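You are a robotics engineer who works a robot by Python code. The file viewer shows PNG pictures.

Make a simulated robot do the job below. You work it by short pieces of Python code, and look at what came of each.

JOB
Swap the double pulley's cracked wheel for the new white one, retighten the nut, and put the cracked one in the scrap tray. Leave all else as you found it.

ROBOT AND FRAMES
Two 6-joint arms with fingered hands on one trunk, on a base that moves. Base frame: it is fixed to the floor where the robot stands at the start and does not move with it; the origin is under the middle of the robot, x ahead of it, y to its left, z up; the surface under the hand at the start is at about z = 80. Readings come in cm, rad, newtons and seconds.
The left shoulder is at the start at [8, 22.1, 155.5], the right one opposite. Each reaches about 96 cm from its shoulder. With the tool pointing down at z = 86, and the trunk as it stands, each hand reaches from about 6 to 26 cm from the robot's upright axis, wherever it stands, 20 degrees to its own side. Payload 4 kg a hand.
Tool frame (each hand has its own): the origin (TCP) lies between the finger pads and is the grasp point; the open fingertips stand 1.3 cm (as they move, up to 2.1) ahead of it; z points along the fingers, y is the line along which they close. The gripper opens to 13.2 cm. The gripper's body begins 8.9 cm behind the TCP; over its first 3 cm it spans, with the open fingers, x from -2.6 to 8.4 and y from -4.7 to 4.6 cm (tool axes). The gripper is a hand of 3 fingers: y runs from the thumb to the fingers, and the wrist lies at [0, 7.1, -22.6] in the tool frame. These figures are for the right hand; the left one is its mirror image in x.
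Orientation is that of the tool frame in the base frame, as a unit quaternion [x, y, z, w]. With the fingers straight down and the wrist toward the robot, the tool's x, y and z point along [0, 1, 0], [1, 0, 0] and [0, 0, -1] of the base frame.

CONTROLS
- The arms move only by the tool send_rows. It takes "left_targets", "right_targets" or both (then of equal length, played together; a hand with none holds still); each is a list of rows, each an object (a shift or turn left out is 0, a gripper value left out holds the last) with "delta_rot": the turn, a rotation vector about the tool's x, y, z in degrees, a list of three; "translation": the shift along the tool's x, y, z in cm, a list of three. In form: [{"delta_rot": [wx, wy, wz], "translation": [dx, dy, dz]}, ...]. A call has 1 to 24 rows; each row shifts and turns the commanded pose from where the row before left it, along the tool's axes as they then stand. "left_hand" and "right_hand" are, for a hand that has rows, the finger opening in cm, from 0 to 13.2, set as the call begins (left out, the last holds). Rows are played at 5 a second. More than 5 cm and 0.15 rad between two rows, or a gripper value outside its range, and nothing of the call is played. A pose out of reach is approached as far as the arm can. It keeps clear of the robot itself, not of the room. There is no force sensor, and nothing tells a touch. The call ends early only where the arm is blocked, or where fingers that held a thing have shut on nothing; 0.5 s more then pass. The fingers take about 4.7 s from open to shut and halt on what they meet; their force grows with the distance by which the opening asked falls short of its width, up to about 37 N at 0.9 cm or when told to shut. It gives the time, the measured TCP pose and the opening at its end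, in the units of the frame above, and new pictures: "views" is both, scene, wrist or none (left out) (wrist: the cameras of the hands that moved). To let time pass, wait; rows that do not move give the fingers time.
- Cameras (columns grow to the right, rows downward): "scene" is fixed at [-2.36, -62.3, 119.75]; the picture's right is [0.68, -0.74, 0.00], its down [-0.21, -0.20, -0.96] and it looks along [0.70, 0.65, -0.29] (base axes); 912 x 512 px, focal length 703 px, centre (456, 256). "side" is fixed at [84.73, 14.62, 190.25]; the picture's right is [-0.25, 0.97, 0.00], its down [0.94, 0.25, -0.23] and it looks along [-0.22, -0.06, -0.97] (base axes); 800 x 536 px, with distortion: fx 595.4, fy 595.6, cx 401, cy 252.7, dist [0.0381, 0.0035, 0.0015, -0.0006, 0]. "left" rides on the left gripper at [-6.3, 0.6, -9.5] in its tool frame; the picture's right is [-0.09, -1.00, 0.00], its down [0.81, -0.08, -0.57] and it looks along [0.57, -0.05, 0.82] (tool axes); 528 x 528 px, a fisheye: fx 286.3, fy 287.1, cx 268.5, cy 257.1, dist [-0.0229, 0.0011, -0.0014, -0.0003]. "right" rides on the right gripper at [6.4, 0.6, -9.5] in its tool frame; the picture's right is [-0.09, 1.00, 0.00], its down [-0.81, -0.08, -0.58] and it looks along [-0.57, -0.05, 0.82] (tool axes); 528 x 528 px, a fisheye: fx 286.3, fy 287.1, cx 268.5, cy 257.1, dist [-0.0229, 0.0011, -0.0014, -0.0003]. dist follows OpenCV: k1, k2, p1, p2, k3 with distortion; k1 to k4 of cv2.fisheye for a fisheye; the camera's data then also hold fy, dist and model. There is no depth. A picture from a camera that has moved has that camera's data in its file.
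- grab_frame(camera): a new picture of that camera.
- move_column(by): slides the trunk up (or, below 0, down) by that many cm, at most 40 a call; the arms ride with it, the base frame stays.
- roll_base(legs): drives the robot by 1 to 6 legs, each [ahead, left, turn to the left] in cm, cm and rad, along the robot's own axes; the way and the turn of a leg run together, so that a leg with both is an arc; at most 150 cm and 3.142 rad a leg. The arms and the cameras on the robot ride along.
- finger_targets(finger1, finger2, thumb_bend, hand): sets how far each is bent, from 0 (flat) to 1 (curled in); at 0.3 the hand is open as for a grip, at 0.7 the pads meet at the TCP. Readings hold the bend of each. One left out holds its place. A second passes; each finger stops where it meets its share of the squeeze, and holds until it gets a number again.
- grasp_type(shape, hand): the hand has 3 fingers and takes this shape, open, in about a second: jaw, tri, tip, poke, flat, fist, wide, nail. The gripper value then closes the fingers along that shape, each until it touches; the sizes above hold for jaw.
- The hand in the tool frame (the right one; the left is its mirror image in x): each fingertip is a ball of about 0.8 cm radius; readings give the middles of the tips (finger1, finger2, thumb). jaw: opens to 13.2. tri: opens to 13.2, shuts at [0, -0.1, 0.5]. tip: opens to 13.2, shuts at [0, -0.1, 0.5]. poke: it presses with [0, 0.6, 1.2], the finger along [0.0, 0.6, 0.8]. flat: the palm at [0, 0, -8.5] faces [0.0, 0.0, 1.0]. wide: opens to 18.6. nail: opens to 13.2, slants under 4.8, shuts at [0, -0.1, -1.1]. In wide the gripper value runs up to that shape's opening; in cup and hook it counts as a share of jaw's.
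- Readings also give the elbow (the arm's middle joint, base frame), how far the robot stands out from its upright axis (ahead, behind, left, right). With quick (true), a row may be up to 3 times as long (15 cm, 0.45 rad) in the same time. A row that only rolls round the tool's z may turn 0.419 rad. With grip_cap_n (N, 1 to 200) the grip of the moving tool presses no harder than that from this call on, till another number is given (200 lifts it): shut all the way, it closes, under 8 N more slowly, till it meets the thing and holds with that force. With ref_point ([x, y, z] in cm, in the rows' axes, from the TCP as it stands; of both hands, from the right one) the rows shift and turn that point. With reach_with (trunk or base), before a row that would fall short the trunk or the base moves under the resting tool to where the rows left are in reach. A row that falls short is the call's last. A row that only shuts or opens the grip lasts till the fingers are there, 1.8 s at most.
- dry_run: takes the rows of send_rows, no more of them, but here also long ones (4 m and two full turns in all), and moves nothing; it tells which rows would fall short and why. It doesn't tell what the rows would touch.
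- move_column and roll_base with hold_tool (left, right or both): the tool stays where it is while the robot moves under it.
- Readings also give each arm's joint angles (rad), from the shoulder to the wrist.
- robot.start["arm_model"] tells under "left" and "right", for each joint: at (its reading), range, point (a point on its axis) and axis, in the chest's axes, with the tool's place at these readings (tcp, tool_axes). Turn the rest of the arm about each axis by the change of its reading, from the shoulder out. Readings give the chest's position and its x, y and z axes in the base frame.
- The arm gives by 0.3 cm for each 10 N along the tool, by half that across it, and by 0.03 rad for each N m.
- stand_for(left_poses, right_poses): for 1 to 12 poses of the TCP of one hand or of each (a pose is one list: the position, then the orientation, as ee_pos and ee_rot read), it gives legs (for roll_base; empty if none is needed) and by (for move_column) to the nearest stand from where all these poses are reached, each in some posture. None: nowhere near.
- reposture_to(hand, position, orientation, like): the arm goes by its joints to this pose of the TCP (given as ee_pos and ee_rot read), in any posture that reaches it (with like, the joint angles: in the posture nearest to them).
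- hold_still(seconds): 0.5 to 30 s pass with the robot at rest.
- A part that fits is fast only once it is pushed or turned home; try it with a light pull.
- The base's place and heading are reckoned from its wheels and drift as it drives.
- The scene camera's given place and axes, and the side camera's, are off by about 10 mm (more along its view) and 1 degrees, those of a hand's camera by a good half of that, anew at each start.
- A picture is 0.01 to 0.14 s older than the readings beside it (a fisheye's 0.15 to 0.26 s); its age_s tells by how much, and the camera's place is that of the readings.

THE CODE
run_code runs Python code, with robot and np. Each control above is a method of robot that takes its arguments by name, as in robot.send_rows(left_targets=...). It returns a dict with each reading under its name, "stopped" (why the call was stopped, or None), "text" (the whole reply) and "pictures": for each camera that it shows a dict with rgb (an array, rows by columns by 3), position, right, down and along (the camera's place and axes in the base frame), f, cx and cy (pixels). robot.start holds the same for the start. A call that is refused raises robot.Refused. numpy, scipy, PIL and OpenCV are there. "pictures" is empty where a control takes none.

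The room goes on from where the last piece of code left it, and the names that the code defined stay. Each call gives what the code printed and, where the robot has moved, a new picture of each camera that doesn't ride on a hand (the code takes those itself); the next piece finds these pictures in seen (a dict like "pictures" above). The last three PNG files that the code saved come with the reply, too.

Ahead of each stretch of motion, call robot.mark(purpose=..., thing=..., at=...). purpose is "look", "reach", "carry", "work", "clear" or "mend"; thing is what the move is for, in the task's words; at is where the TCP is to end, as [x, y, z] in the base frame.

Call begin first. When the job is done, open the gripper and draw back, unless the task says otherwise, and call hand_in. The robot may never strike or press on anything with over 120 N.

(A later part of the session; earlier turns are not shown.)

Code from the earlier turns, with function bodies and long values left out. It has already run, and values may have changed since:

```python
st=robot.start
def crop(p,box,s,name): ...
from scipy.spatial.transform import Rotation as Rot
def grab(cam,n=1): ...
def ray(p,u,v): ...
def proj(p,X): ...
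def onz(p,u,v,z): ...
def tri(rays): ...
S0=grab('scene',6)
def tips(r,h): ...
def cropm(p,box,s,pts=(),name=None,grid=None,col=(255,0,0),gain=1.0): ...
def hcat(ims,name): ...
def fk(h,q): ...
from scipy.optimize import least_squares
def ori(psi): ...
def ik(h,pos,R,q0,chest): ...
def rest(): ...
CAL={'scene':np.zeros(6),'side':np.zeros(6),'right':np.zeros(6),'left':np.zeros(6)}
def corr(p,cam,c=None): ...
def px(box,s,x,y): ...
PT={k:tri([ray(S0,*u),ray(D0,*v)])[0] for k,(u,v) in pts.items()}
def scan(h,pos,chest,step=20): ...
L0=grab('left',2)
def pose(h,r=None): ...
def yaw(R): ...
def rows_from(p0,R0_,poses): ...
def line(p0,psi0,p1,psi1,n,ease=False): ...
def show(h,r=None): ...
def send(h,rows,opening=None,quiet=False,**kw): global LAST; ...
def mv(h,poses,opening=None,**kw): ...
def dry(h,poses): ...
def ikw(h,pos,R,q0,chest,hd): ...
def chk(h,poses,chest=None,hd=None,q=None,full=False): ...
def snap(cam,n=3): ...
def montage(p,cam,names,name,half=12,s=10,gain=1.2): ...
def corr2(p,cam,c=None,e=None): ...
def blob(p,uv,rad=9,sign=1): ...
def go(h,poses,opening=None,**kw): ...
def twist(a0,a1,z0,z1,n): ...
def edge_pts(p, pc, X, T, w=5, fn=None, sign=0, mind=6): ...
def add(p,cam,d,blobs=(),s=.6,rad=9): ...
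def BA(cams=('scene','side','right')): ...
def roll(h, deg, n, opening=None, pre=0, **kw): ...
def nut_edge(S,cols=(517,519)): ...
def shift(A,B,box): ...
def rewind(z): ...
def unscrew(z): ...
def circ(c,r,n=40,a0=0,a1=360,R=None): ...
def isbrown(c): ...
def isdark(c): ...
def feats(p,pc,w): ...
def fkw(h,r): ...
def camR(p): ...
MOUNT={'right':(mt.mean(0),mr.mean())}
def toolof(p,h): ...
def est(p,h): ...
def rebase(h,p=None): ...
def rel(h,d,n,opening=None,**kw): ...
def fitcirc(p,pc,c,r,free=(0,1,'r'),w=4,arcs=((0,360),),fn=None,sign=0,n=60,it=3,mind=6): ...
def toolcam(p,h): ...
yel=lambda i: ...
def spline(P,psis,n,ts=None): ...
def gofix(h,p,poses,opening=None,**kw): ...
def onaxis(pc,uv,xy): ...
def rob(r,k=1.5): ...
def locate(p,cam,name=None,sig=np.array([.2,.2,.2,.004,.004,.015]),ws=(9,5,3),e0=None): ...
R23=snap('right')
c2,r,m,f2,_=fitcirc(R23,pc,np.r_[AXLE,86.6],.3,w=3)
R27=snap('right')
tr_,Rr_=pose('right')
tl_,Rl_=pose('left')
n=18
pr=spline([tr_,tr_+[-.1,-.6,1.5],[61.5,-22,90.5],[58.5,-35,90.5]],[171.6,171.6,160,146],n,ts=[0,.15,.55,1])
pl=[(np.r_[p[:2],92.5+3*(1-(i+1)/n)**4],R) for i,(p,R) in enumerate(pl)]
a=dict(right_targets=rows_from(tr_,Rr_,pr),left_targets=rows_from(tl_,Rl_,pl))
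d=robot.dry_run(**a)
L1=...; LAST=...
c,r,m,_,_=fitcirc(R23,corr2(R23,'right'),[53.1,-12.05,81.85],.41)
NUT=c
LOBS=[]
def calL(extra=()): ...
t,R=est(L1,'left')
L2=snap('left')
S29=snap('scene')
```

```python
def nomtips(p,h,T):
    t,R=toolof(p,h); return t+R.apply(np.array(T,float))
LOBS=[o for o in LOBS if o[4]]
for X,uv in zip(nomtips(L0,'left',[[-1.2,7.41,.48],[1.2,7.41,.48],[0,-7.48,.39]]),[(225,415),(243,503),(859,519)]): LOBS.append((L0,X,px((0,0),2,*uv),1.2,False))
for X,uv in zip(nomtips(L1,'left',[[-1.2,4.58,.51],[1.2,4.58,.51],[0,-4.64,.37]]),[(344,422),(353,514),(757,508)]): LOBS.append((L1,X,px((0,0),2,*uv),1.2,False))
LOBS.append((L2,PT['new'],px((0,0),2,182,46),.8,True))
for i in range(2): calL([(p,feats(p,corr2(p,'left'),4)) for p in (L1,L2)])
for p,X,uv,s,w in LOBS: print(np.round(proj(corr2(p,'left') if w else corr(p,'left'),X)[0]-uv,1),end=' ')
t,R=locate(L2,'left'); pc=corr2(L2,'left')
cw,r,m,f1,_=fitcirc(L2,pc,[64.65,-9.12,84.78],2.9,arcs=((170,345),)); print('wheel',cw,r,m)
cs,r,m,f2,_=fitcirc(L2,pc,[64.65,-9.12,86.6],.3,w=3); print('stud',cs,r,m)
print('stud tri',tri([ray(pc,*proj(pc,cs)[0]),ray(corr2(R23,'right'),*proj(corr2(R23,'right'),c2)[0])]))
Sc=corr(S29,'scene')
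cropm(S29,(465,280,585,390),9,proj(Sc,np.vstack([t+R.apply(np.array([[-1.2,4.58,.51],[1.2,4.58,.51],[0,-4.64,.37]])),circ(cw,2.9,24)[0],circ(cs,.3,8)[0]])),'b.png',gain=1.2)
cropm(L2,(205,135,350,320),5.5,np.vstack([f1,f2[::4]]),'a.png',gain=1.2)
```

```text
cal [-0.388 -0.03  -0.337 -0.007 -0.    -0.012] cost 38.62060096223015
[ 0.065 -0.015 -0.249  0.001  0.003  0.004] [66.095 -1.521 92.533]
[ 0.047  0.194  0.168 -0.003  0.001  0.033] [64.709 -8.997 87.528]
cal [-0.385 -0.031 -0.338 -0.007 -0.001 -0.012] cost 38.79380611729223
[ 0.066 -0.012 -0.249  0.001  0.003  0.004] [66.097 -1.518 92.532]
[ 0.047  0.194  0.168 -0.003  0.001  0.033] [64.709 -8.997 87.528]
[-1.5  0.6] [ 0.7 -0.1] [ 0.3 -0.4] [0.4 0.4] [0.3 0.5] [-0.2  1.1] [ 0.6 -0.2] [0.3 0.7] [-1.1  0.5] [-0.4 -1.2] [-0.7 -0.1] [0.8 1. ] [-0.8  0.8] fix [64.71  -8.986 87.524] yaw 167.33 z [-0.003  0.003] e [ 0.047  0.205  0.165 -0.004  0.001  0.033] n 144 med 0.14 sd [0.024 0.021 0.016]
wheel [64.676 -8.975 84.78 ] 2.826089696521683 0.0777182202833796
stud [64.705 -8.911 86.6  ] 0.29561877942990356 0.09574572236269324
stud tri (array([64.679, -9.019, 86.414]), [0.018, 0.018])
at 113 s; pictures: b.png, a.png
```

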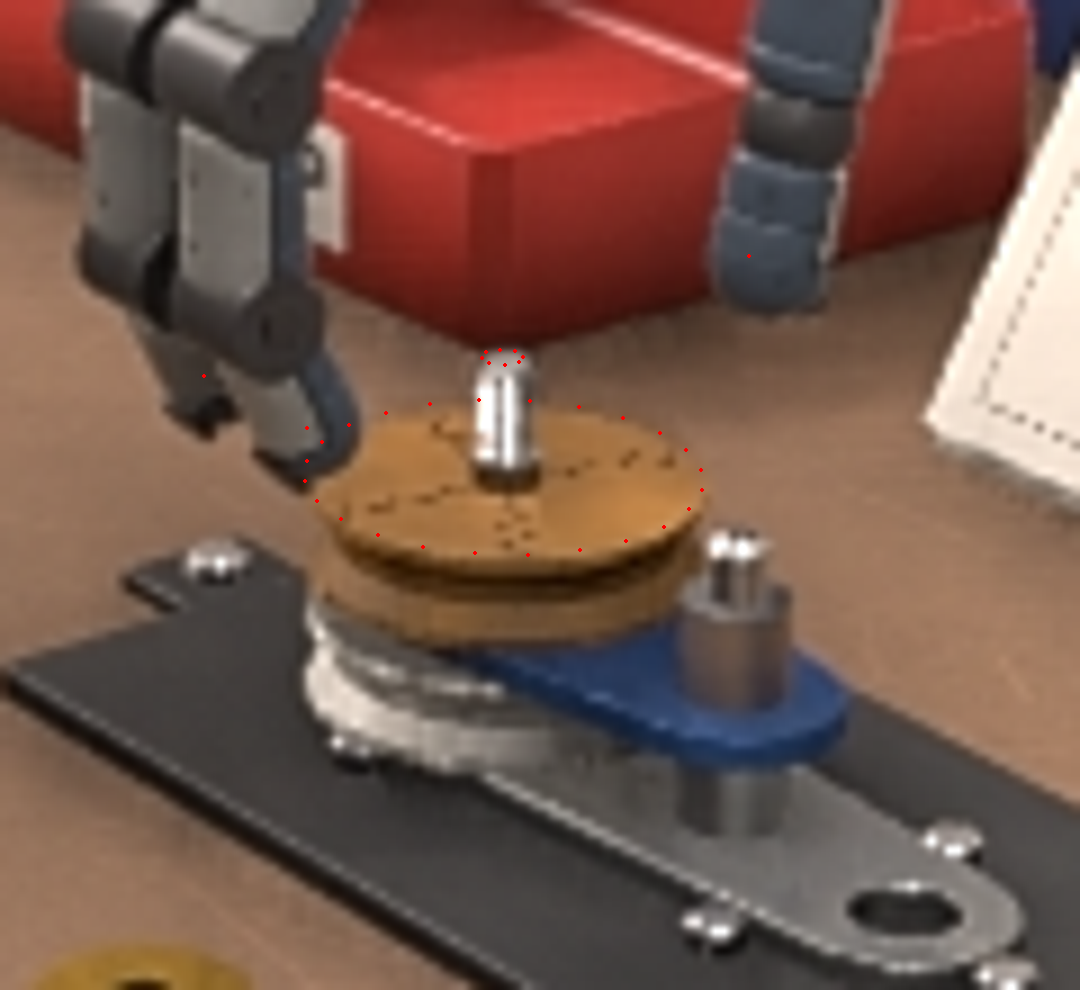

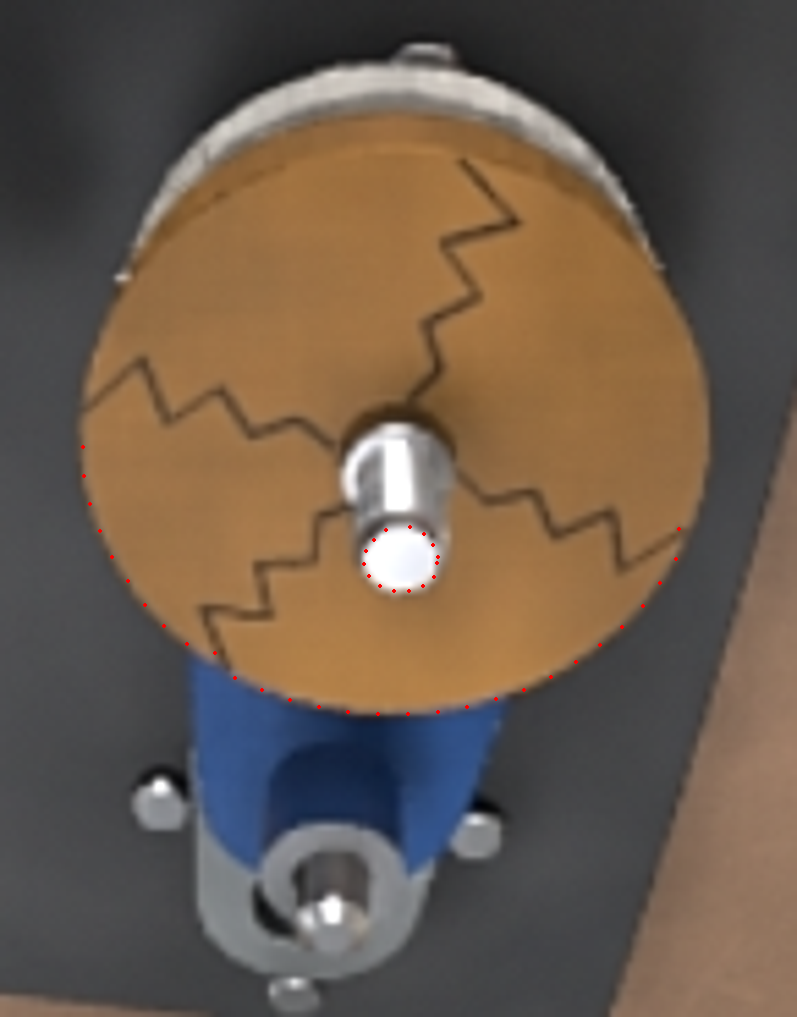

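```python
rel('left',np.array([64.73,-9.04,84.55])-t,4)
L3=snap('left'); t,R=locate(L3,'left')
if abs(t[2]-84.52)<.2 and np.linalg.norm(t[:2]-[64.73,-9.04])<.2:
    send('left',[{}],opening=0,grip_cap_n=10)
L4=snap('left'); S30=snap('scene',4); locate(L4,'left')
hcat([cropm(p,(170,160,390,340),3.3,gain=1.2) for p in (L3,L4)],'b.png')
cropm(S30,(465,280,585,390),9,name='c.png',gain=1.2)
```

```text
t=113.9 stop=None left pos [64.6  -9.17 84.35] yaw 165.2 z [-0.004  0.005 -1.   ] open 7.59 tips [[-1.25, 4.58, 0.46], [1.27, 4.58, 0.52], [-0.02, -4.61, 0.35]] q [-0.581, 0.045, 0.0, 1.3, -0.51, -0.801, -2.313] chest [19.07, 1.04, 155.4]
fix [64.655 -9.236 84.461] yaw 165.49 z [-0.003  0.003] e [-0.085 -0.055  0.273 -0.003 -0.     0.   ] n 133 med 0.14 sd [0.015 0.014 0.012]
fix [64.655 -9.235 84.459] yaw 165.50 z [-0.003  0.003] e [-0.085 -0.054  0.272 -0.003 -0.     0.   ] n 133 med 0.13 sd [0.015 0.014 0.012]
at 114 s; pictures: scene, side, b.png, c.png
```

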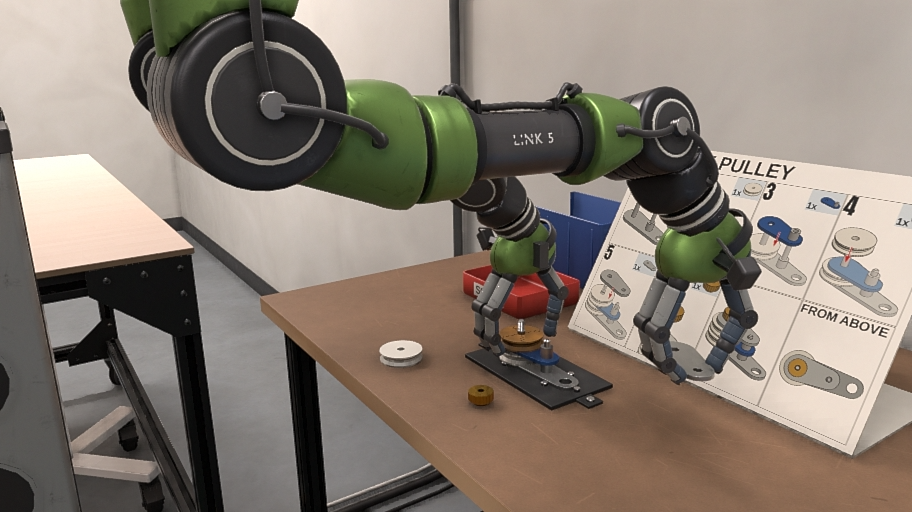

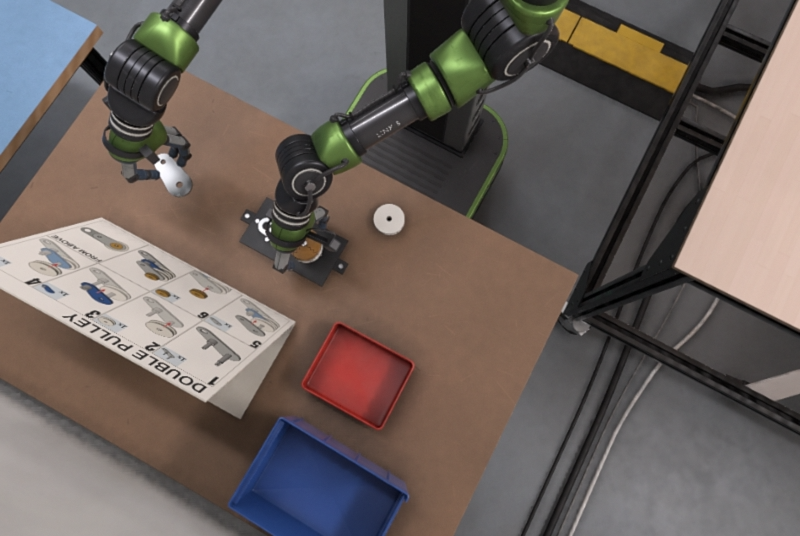

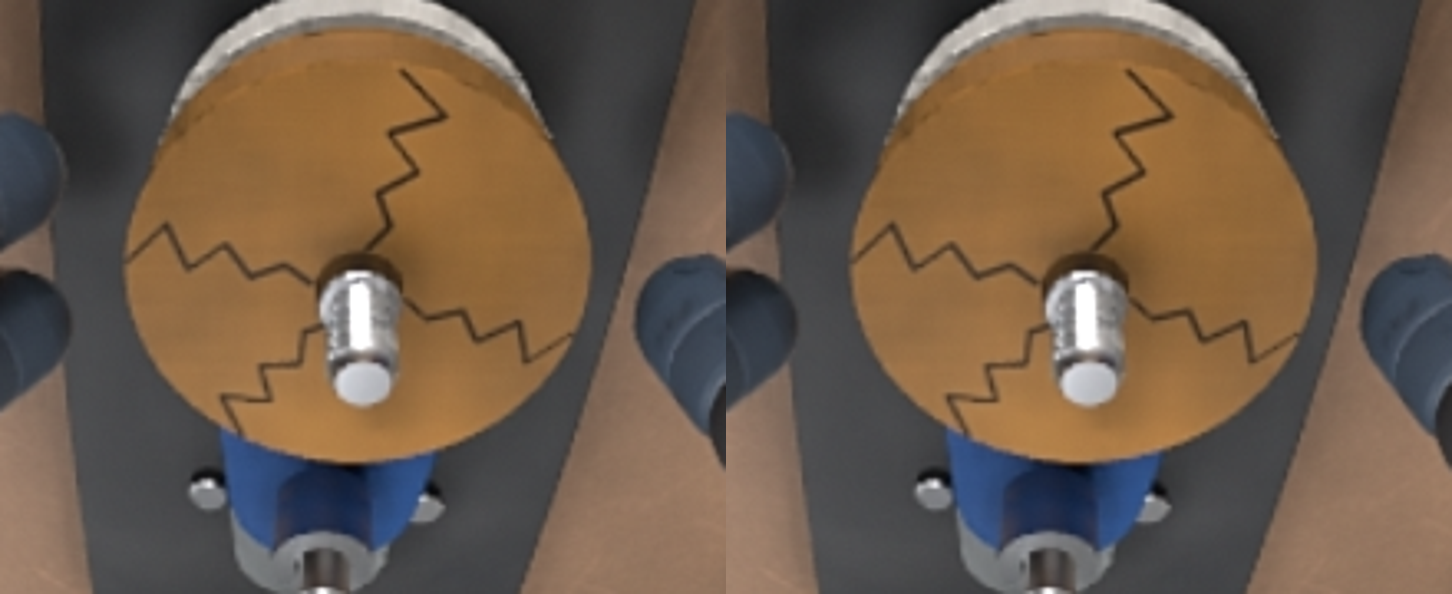

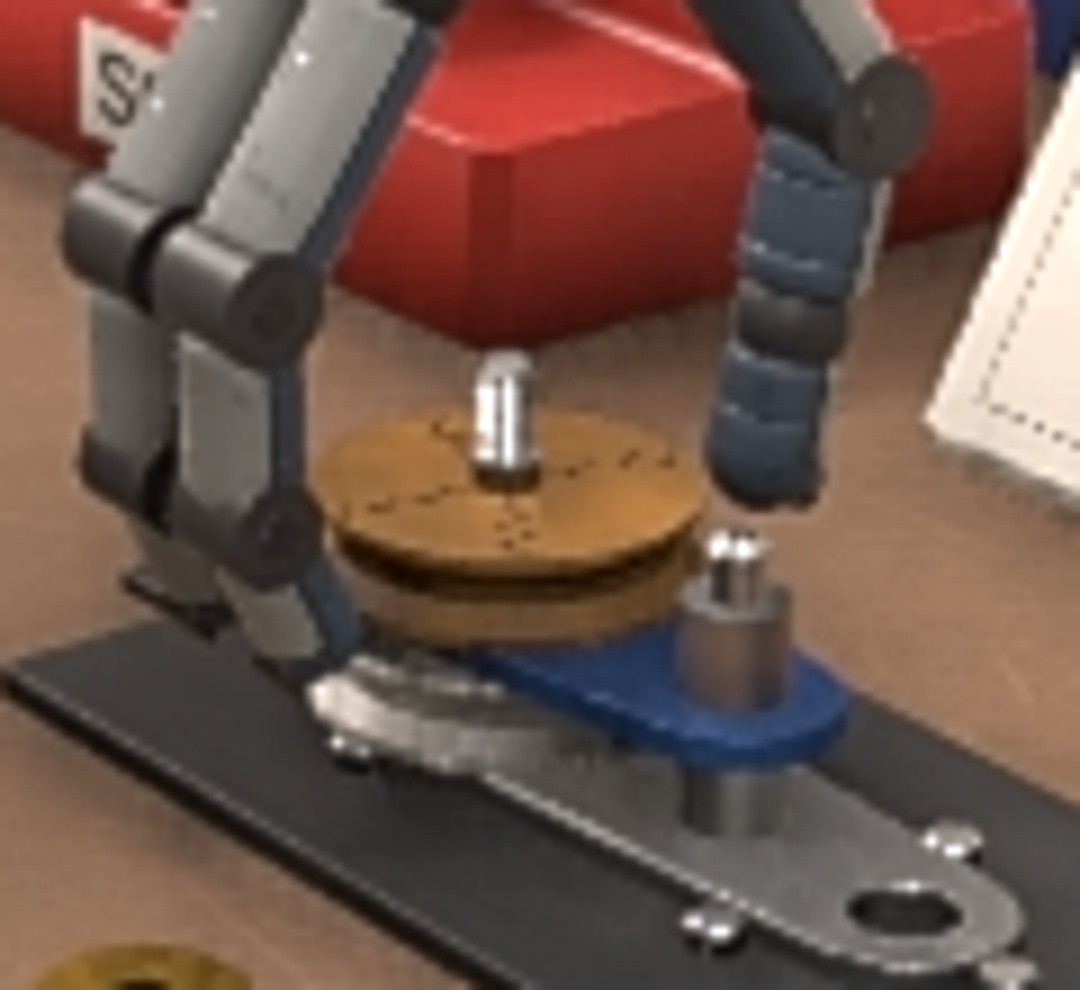

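```python
def nudge_close(h,d,cap,wait=5):
    R=pose(h)[1]; return send(h,[{'translation':[float(v) for v in R.inv().apply(d)]}]+[{}]*wait,opening=0,grip_cap_n=cap)
nudge_close('left',[.06,.15,.05],10)
L4=snap('left'); S30=snap('scene',3); locate(L4,'left')
if 4.5<LAST['left_opening']<6.2:
    robot.mark(purpose='carry',thing='cracked wheel',at=[84.5,7.2,81.8])
    rel('left',[0,0,.7],2)
    L5=snap('left'); S31=snap('scene',3); locate(L5,'left'); sh,cc=shift(S30,S31,(520,358,585,392)); print(sh,cc)
    hcat([cropm(p,(170,160,390,340),3.3,gain=1.2) for p in (L4,L5)],'b.png')
    hcat([cropm(p,(480,290,585,395),7,gain=1.2) for p in (S30,S31)],'c.png')
```

```text
t=115.6 stop=None left pos [64.73 -9.13 84.33] yaw 165.2 z [-0.001  0.004 -1.   ] open 5.05 tips [[-1.25, 3.39, 0.47], [1.18, 3.26, 0.48], [-0.01, -3.31, 0.42]] q [-0.578, 0.044, 0.0, 1.304, -0.506, -0.803, -2.318] chest [19.07, 1.04, 155.4]
fix [64.726 -9.118 84.274] yaw 165.48 z [-0.002  0.002] e [-0.186  0.011 -0.012 -0.004 -0.001  0.001] n 121 med 0.16 sd [0.015 0.014 0.012]
t=116.4 stop=None left pos [64.6  -9.07 85.06] yaw 165.2 z [-0.001  0.004 -1.   ] open 5.02 tips [[-1.25, 3.39, 0.47], [1.18, 3.26, 0.48], [0.08, -3.41, 0.41]] q [-0.578, 0.037, 0.0, 1.333, -0.497, -0.82, -2.332] chest [19.07, 1.04, 155.4]
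fix [64.703 -9.063 84.666] yaw 165.45 z [-0.     0.002] e [-0.109 -0.047 -0.423 -0.003 -0.     0.001] n 130 med 0.18 sd [0.015 0.014 0.013]
[-0.016 -0.056] 0.98
at 116 s; pictures: scene, side, b.png, c.png
```

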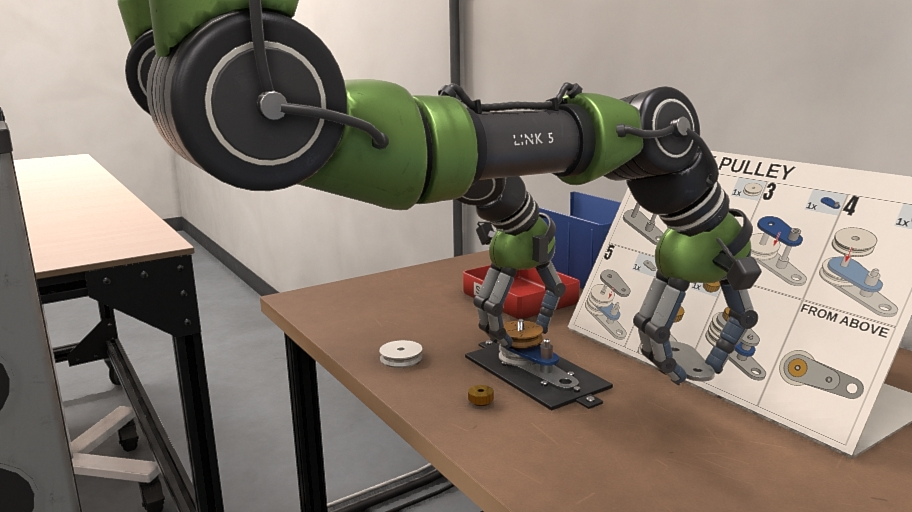

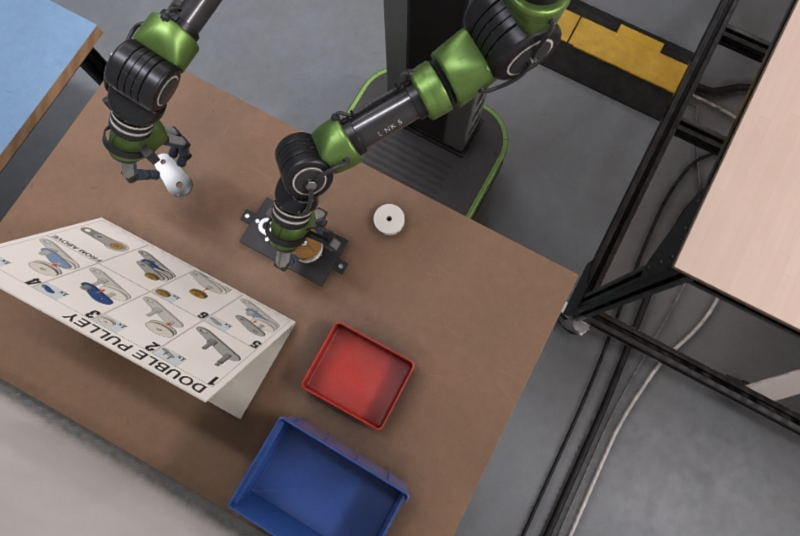

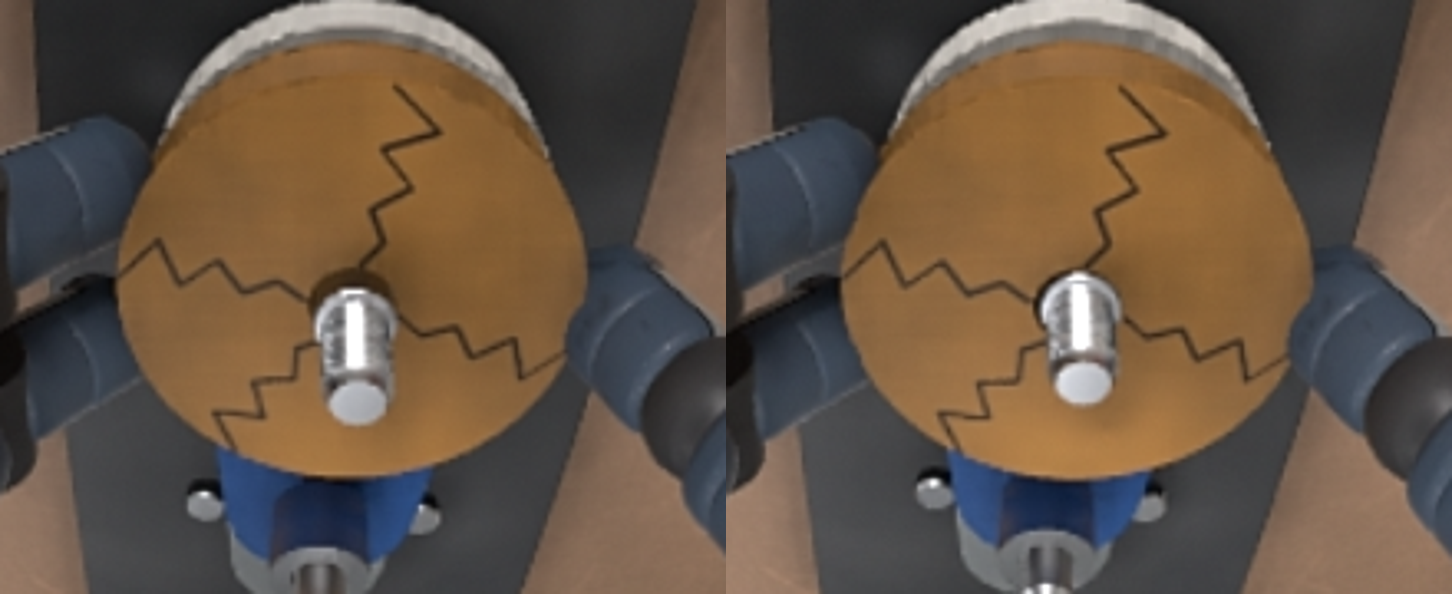

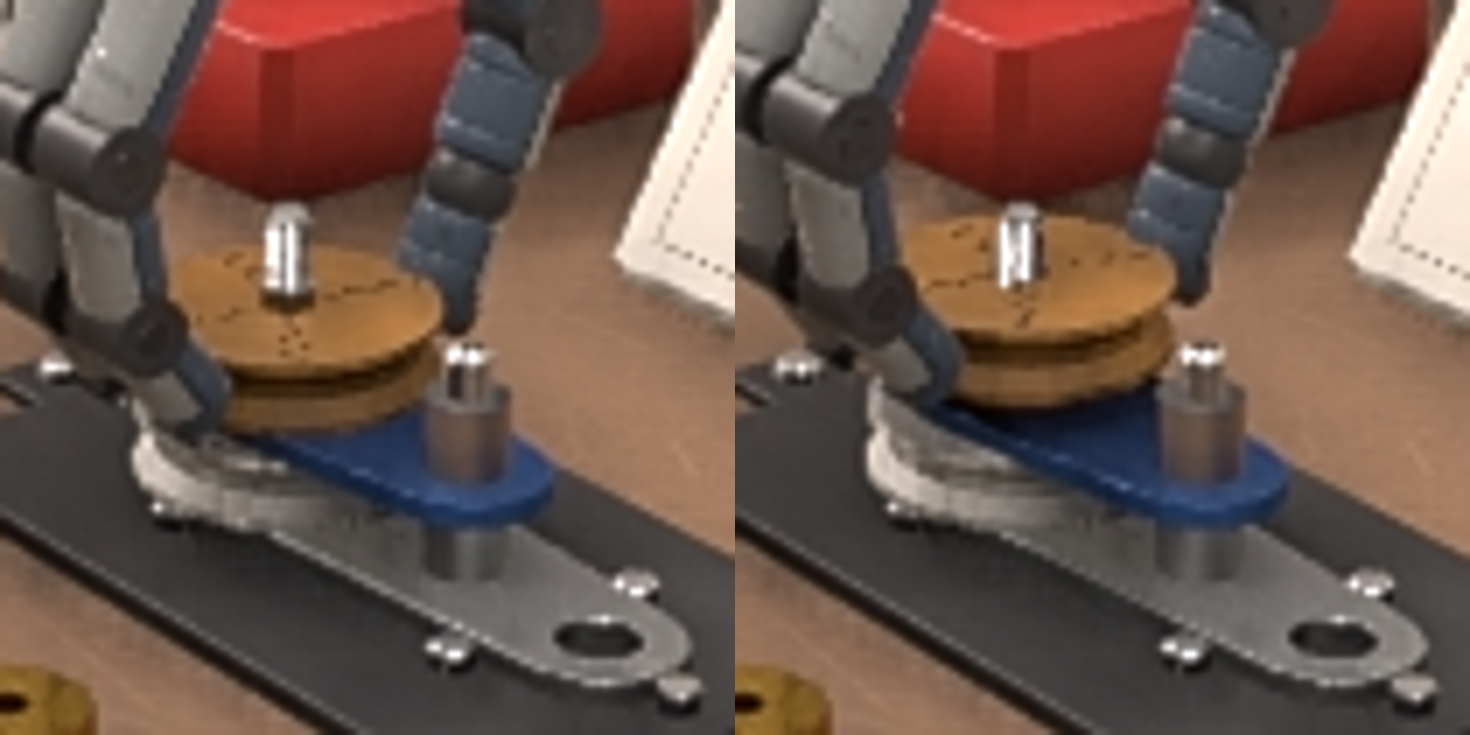

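```python
D2=snap('side',3); Dc=corr(D2,'side'); Sc=corr(S0,'scene'); TC=[]
for k,u,v in [('tr1',(463,272),(414,364)),('tr2',(519,296),(337,323)),('tr3',(580,281),(302,386)),('tr4',(520,259),(381,430))]:
    X,e=tri([ray(Sc,*u),ray(Dc,*v)]); TC.append(X); print(k,X,e)
TC=np.array(TC); tc=TC.mean(0); print(tc)
ex=np.array([.9705,-.241,0]); ey=np.array([.241,.9705,0])
rect=lambda a,b,z:np.array([np.r_[tc[:2],z]+ex*a*sa+ey*b*sb for sa,sb in [(s,k) for s in(-1,1) for k in np.linspace(-.9,.9,9)]+[(k,s) for s in(-1,1) for k in np.linspace(-.9,.9,9)]])
hcat([cropm(D2,(290,310,430,440),5,proj(Dc,rect(6,7.5,tc[2])),col=(0,255,0)),cropm(L1,(370,100,528,320),3,proj(corr2(L1,'left'),rect(6,7.5,tc[2])),col=(0,255,0))],'a.png')
t,R=est(L5,'left')
for psi in(-115,-125,-135):
    chk('left',[(np.r_[tc[:2]-.6*ex[:2],z],ori(psi)) for z in (88,84,81.8)])
```

```text
tr1 [80.438 15.696 84.074] [0.032, 0.032]
tr2 [76.987  0.827 84.171] [0.048, 0.048]
tr3 [88.984 -2.092 84.139] [0.115, 0.115]
tr4 [92.517 12.968 84.122] [0.119, 0.119]
[84.732  6.849 84.126]
[0.7, 'X', 'X'] [-0.133  0.697  0.     0.212 -0.836 -1.028 -1.132]
[0.79, 0.45, 'X'] [-0.131  0.688  0.     0.212 -0.889 -0.928 -1.237]
[0.87, 0.59, 0.18] [-0.125  0.679  0.     0.212 -0.933 -0.822 -1.346]
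at 116 s; pictures: a.png
```

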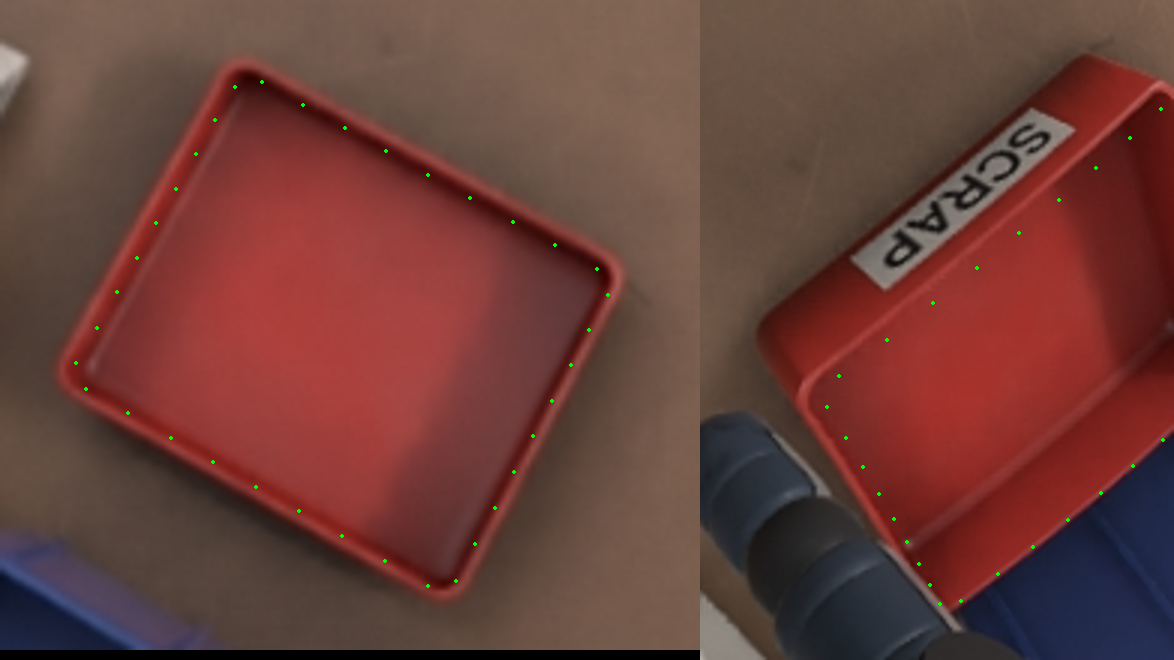

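```python
TRAY=tc[:2]-.2*ex[:2]
chk('left',[(np.r_[TRAY,z],ori(-144)) for z in (88,84,81.8)])
rel('left',[.04,0,1.5],3)
S32=snap('scene',2); sh,cc=shift(S30,S32,(520,358,585,392)); print(sh,cc); L6=snap('left',2); t,R=locate(L6,'left')
if sh[1]>-.6:
    path=[(t+[0,0,dz],ori(165.5)) for dz in (.6,1.2,1.9,2.8)]+spline([t+[0,0,2.8],[67,-6.8,89.7],[75,.5,89.3],np.r_[TRAY-[.8,.5],87.5],np.r_[TRAY,85.8]],[-194.5,-187,-170,-150,-144],10)
    d=robot.dry_run(left_targets=rows_from(t,R,path)); print(d['text'])
    if 'every row' in d['text']:
        gofix('left',L6,path)
L7=snap('left'); S33=snap('scene',3); print(shift(S30,S33,(530,358,585,392)))
cropm(L7,(0,0,528,528),2,proj(corr2(L7,'left'),rect(6,7.5,tc[2])),'a.png',col=(0,255,0))
cropm(S33,(440,220,620,420),5,name='b.png',gain=1.2)
```

```text
[0.9, 0.64, 0.39] [-0.114  0.573  0.     0.422 -0.869 -0.779 -1.579]
t=117.5 stop=None left pos [64.68 -9.07 86.51] yaw 165.2 z [-0.001  0.004 -1.   ] open 5.02 tips [[-1.25, 3.39, 0.47], [1.18, 3.26, 0.48], [0.08, -3.41, 0.41]] q [-0.578, 0.024, 0.0, 1.393, -0.476, -0.862, -2.363] chest [19.07, 1.04, 155.4]
[-0.027 -0.048] 0.98
fix [64.714 -9.094 86.326] yaw 165.47 z [-0.003  0.002] e [-0.085  0.131 -0.114 -0.002 -0.001  0.002] n 107 med 0.18 sd [0.021 0.019 0.016]
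every row is in reach
left fingertips at the last pose, as now bent (base frame): [[81.0, 5.9, 85.5], [82.5, 4.0, 85.6], [87.2, 9.0, 85.6]]
t=120.7 stop=None left pos [84.32  7.09 86.12] yaw -144.0 z [-0.003 -0.001 -1.   ] open 5.02 tips [[-1.25, 3.39, 0.47], [1.18, 3.26, 0.48], [0.08, -3.41, 0.41]] q [-0.113, 0.4, 0.0, 0.878, -0.703, -0.976, -1.833] chest [19.16, 0.88, 155.55]
(array([-0.077,  0.037], dtype=float32), 0.96)
at 121 s; pictures: scene, side, a.png, b.png
```

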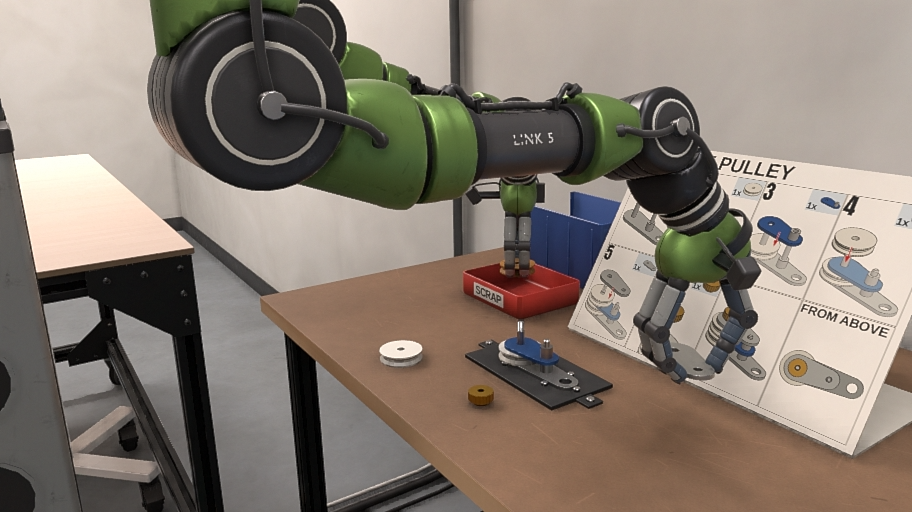

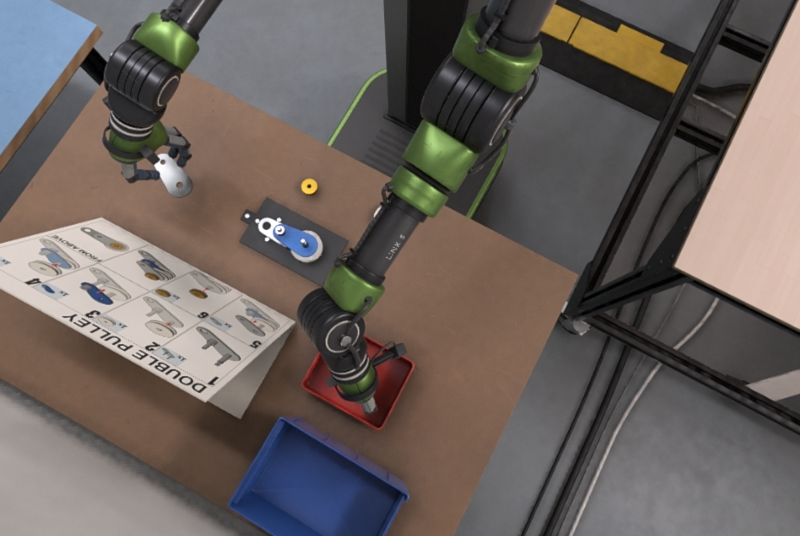

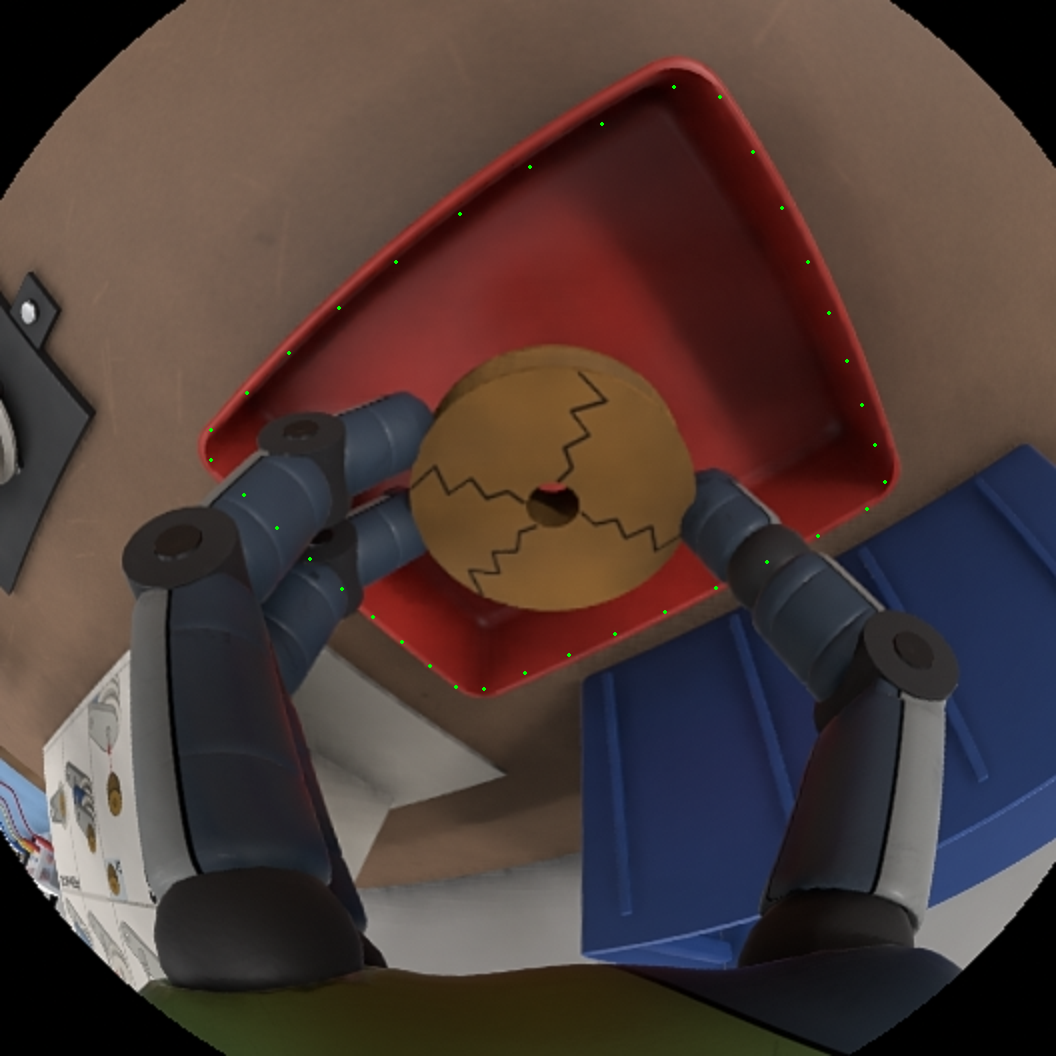

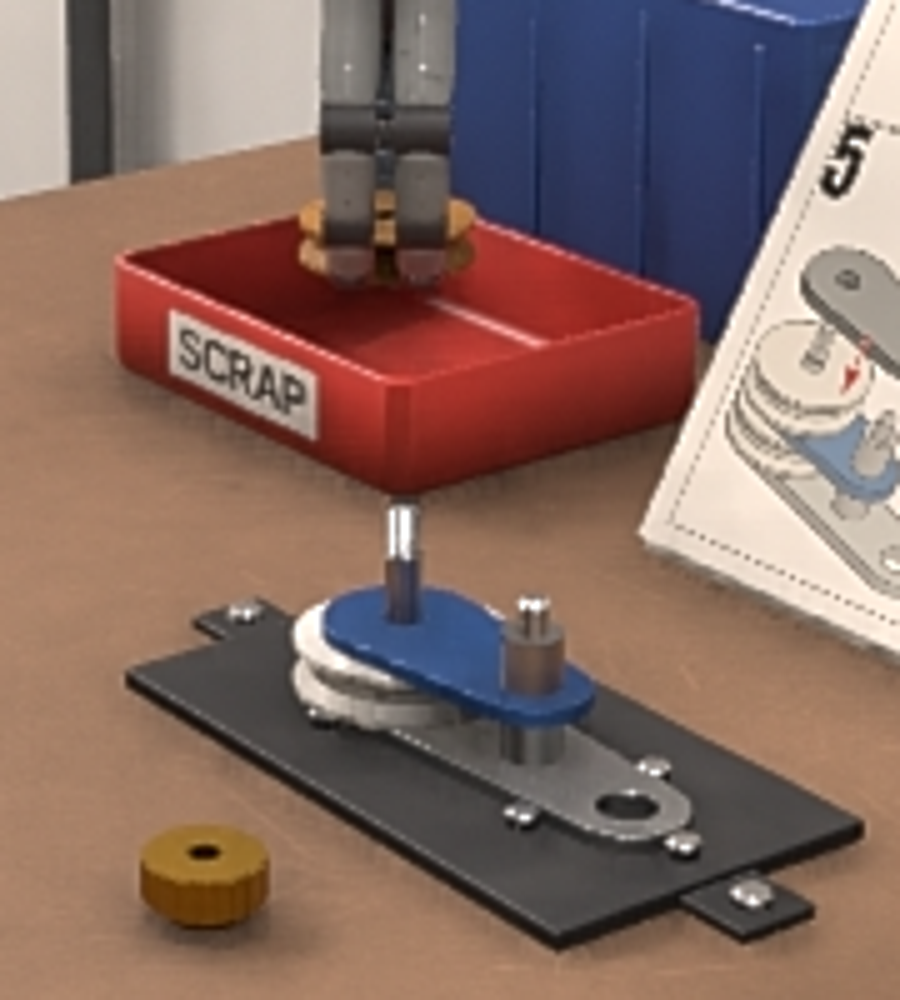

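```python
t=(pose('left')[0]+toolof(L7,'left')[0])/2; print(t)
rel('left',np.array([84.7,7.0,81.8])-t,5)
robot.mark(purpose='clear',thing='cracked wheel',at=[84.7,7.0,87])
send('left',[{}],opening=6.5)
L8=snap('left',2)
cropm(L8,(0,0,528,528),1.5,(),'a.png',gain=1.2)
```

```text
[84.405  7.115 86.156]
t=122.3 stop=None left pos [84.9   6.72 81.77] yaw -144.1 z [-0.002  0.001 -1.   ] open 5.04 tips [[-1.22, 3.33, 0.44], [1.18, 3.26, 0.48], [0.08, -3.41, 0.41]] q [-0.117, 0.579, 0.0, 0.419, -0.869, -0.778, -1.576] chest [19.02, 0.96, 155.48]
t=123.9 stop=None left pos [84.92  6.71 81.76] yaw -144.0 z [-0.003 -0.001 -1.   ] open 6.38 tips [[-1.11, 4.17, 0.48], [1.21, 4.08, 0.54], [0.01, -4.02, 0.39]] q [-0.115, 0.576, 0.0, 0.424, -0.864, -0.778, -1.581] chest [19.05, 0.95, 155.47]
at 124 s; pictures: scene, side, a.png
```

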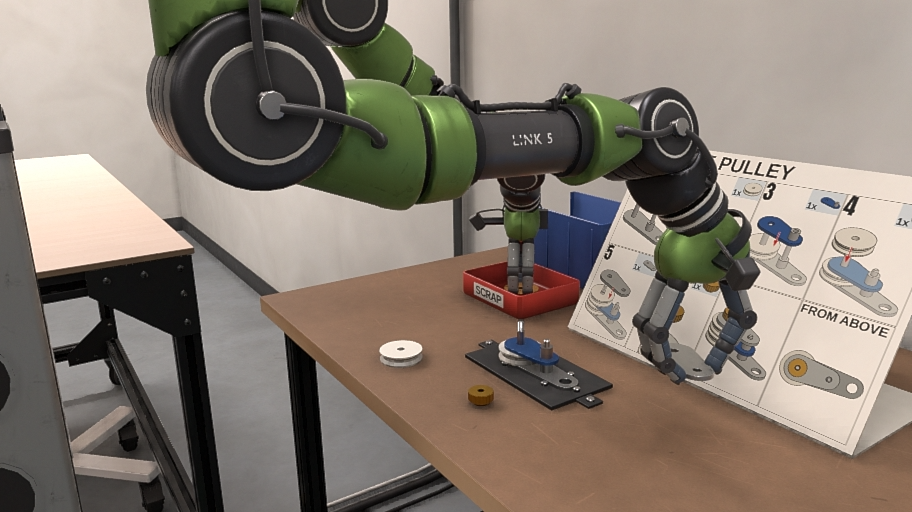

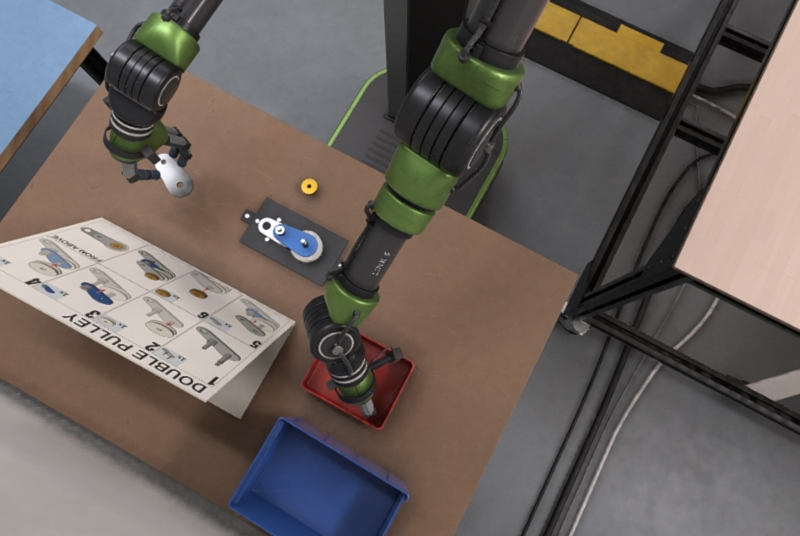

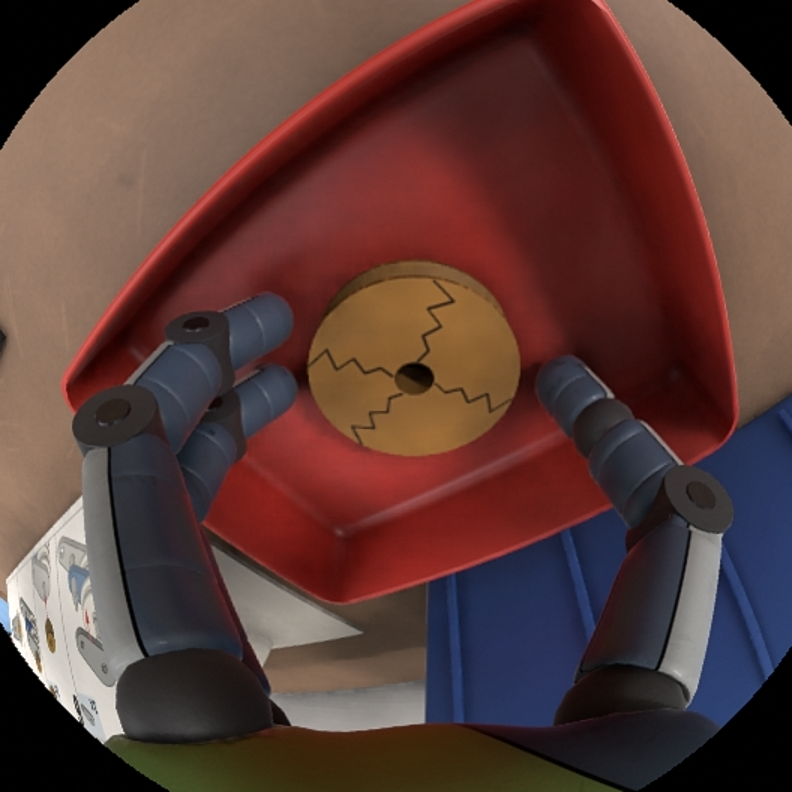

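```python
NW=PT['new'][:2]+[.07,-.02]
robot.mark(purpose='reach',thing='new white wheel',at=[float(NW[0]),float(NW[1]),81.5])
t=(pose('left')[0]+toolof(L8,'left')[0])/2; R=pose('left')[1]
path=[(t+[0,0,dz],ori(-144)) for dz in (.7,2,3.6,5.1)]+spline([t+[0,0,5.1],[80,6.4,88.3],[68,5.2,88],[58,4.3,86],np.r_[NW,83.8]],[-144,-153,-171,-188,-194.5],11)
chk('left',path)
send('left',rows_from(t,R,path),7.0)
L9=snap('left'); S34=snap('scene',3); t,R=locate(L9,'left'); pc=corr2(L9,'left')
print(toolof(L9,'left')[0])
cw,r,m,f1,_=fitcirc(L9,pc,PT['new'],2.9,arcs=((165,350),),w=7); print('wheel',cw,r,m)
cw,r,m,f2,_=fitcirc(L9,pc,cw,.475,w=3); print('hole',cw,r,m)
cropm(L9,(0,0,528,528),2,np.vstack([f1,f2[::4],feats(L9,pc,3)[1]]),'a.png')
```

```text
[0.41, 0.57, 0.71, 0.8, 0.98, 0.96, 0.89, 0.82, 0.76, 0.71, 0.67, 0.64, 0.62, 0.6, 0.58] [-0.465 -0.365  0.     1.664 -0.451 -0.709 -2.425]
t=127.5 stop=None left pos [55.27  4.29 83.86] yaw 165.6 z [ 0.004  0.001 -1.   ] open 6.89 tips [[-1.19, 4.31, 0.5], [1.2, 4.28, 0.51], [0.01, -4.48, 0.41]] q [-0.483, -0.374, 0.0, 1.67, -0.48, -0.712, -2.391] chest [19.03, 1.08, 155.49]
fix [55.482  4.321 83.947] yaw 165.92 z [0.008 0.007] e [ 0.017  0.016  0.344  0.003 -0.002  0.005] n 86 med 0.18 sd [0.063 0.043 0.08 ]
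[55.465  4.304 83.603]
wheel [55.413  4.394 81.69 ] 2.8812853638188862 0.12250066009242339
hole [55.415  4.387 81.69 ] 0.5210118534785438 0.0817724256081719
at 127 s; pictures: scene, side, a.png
```

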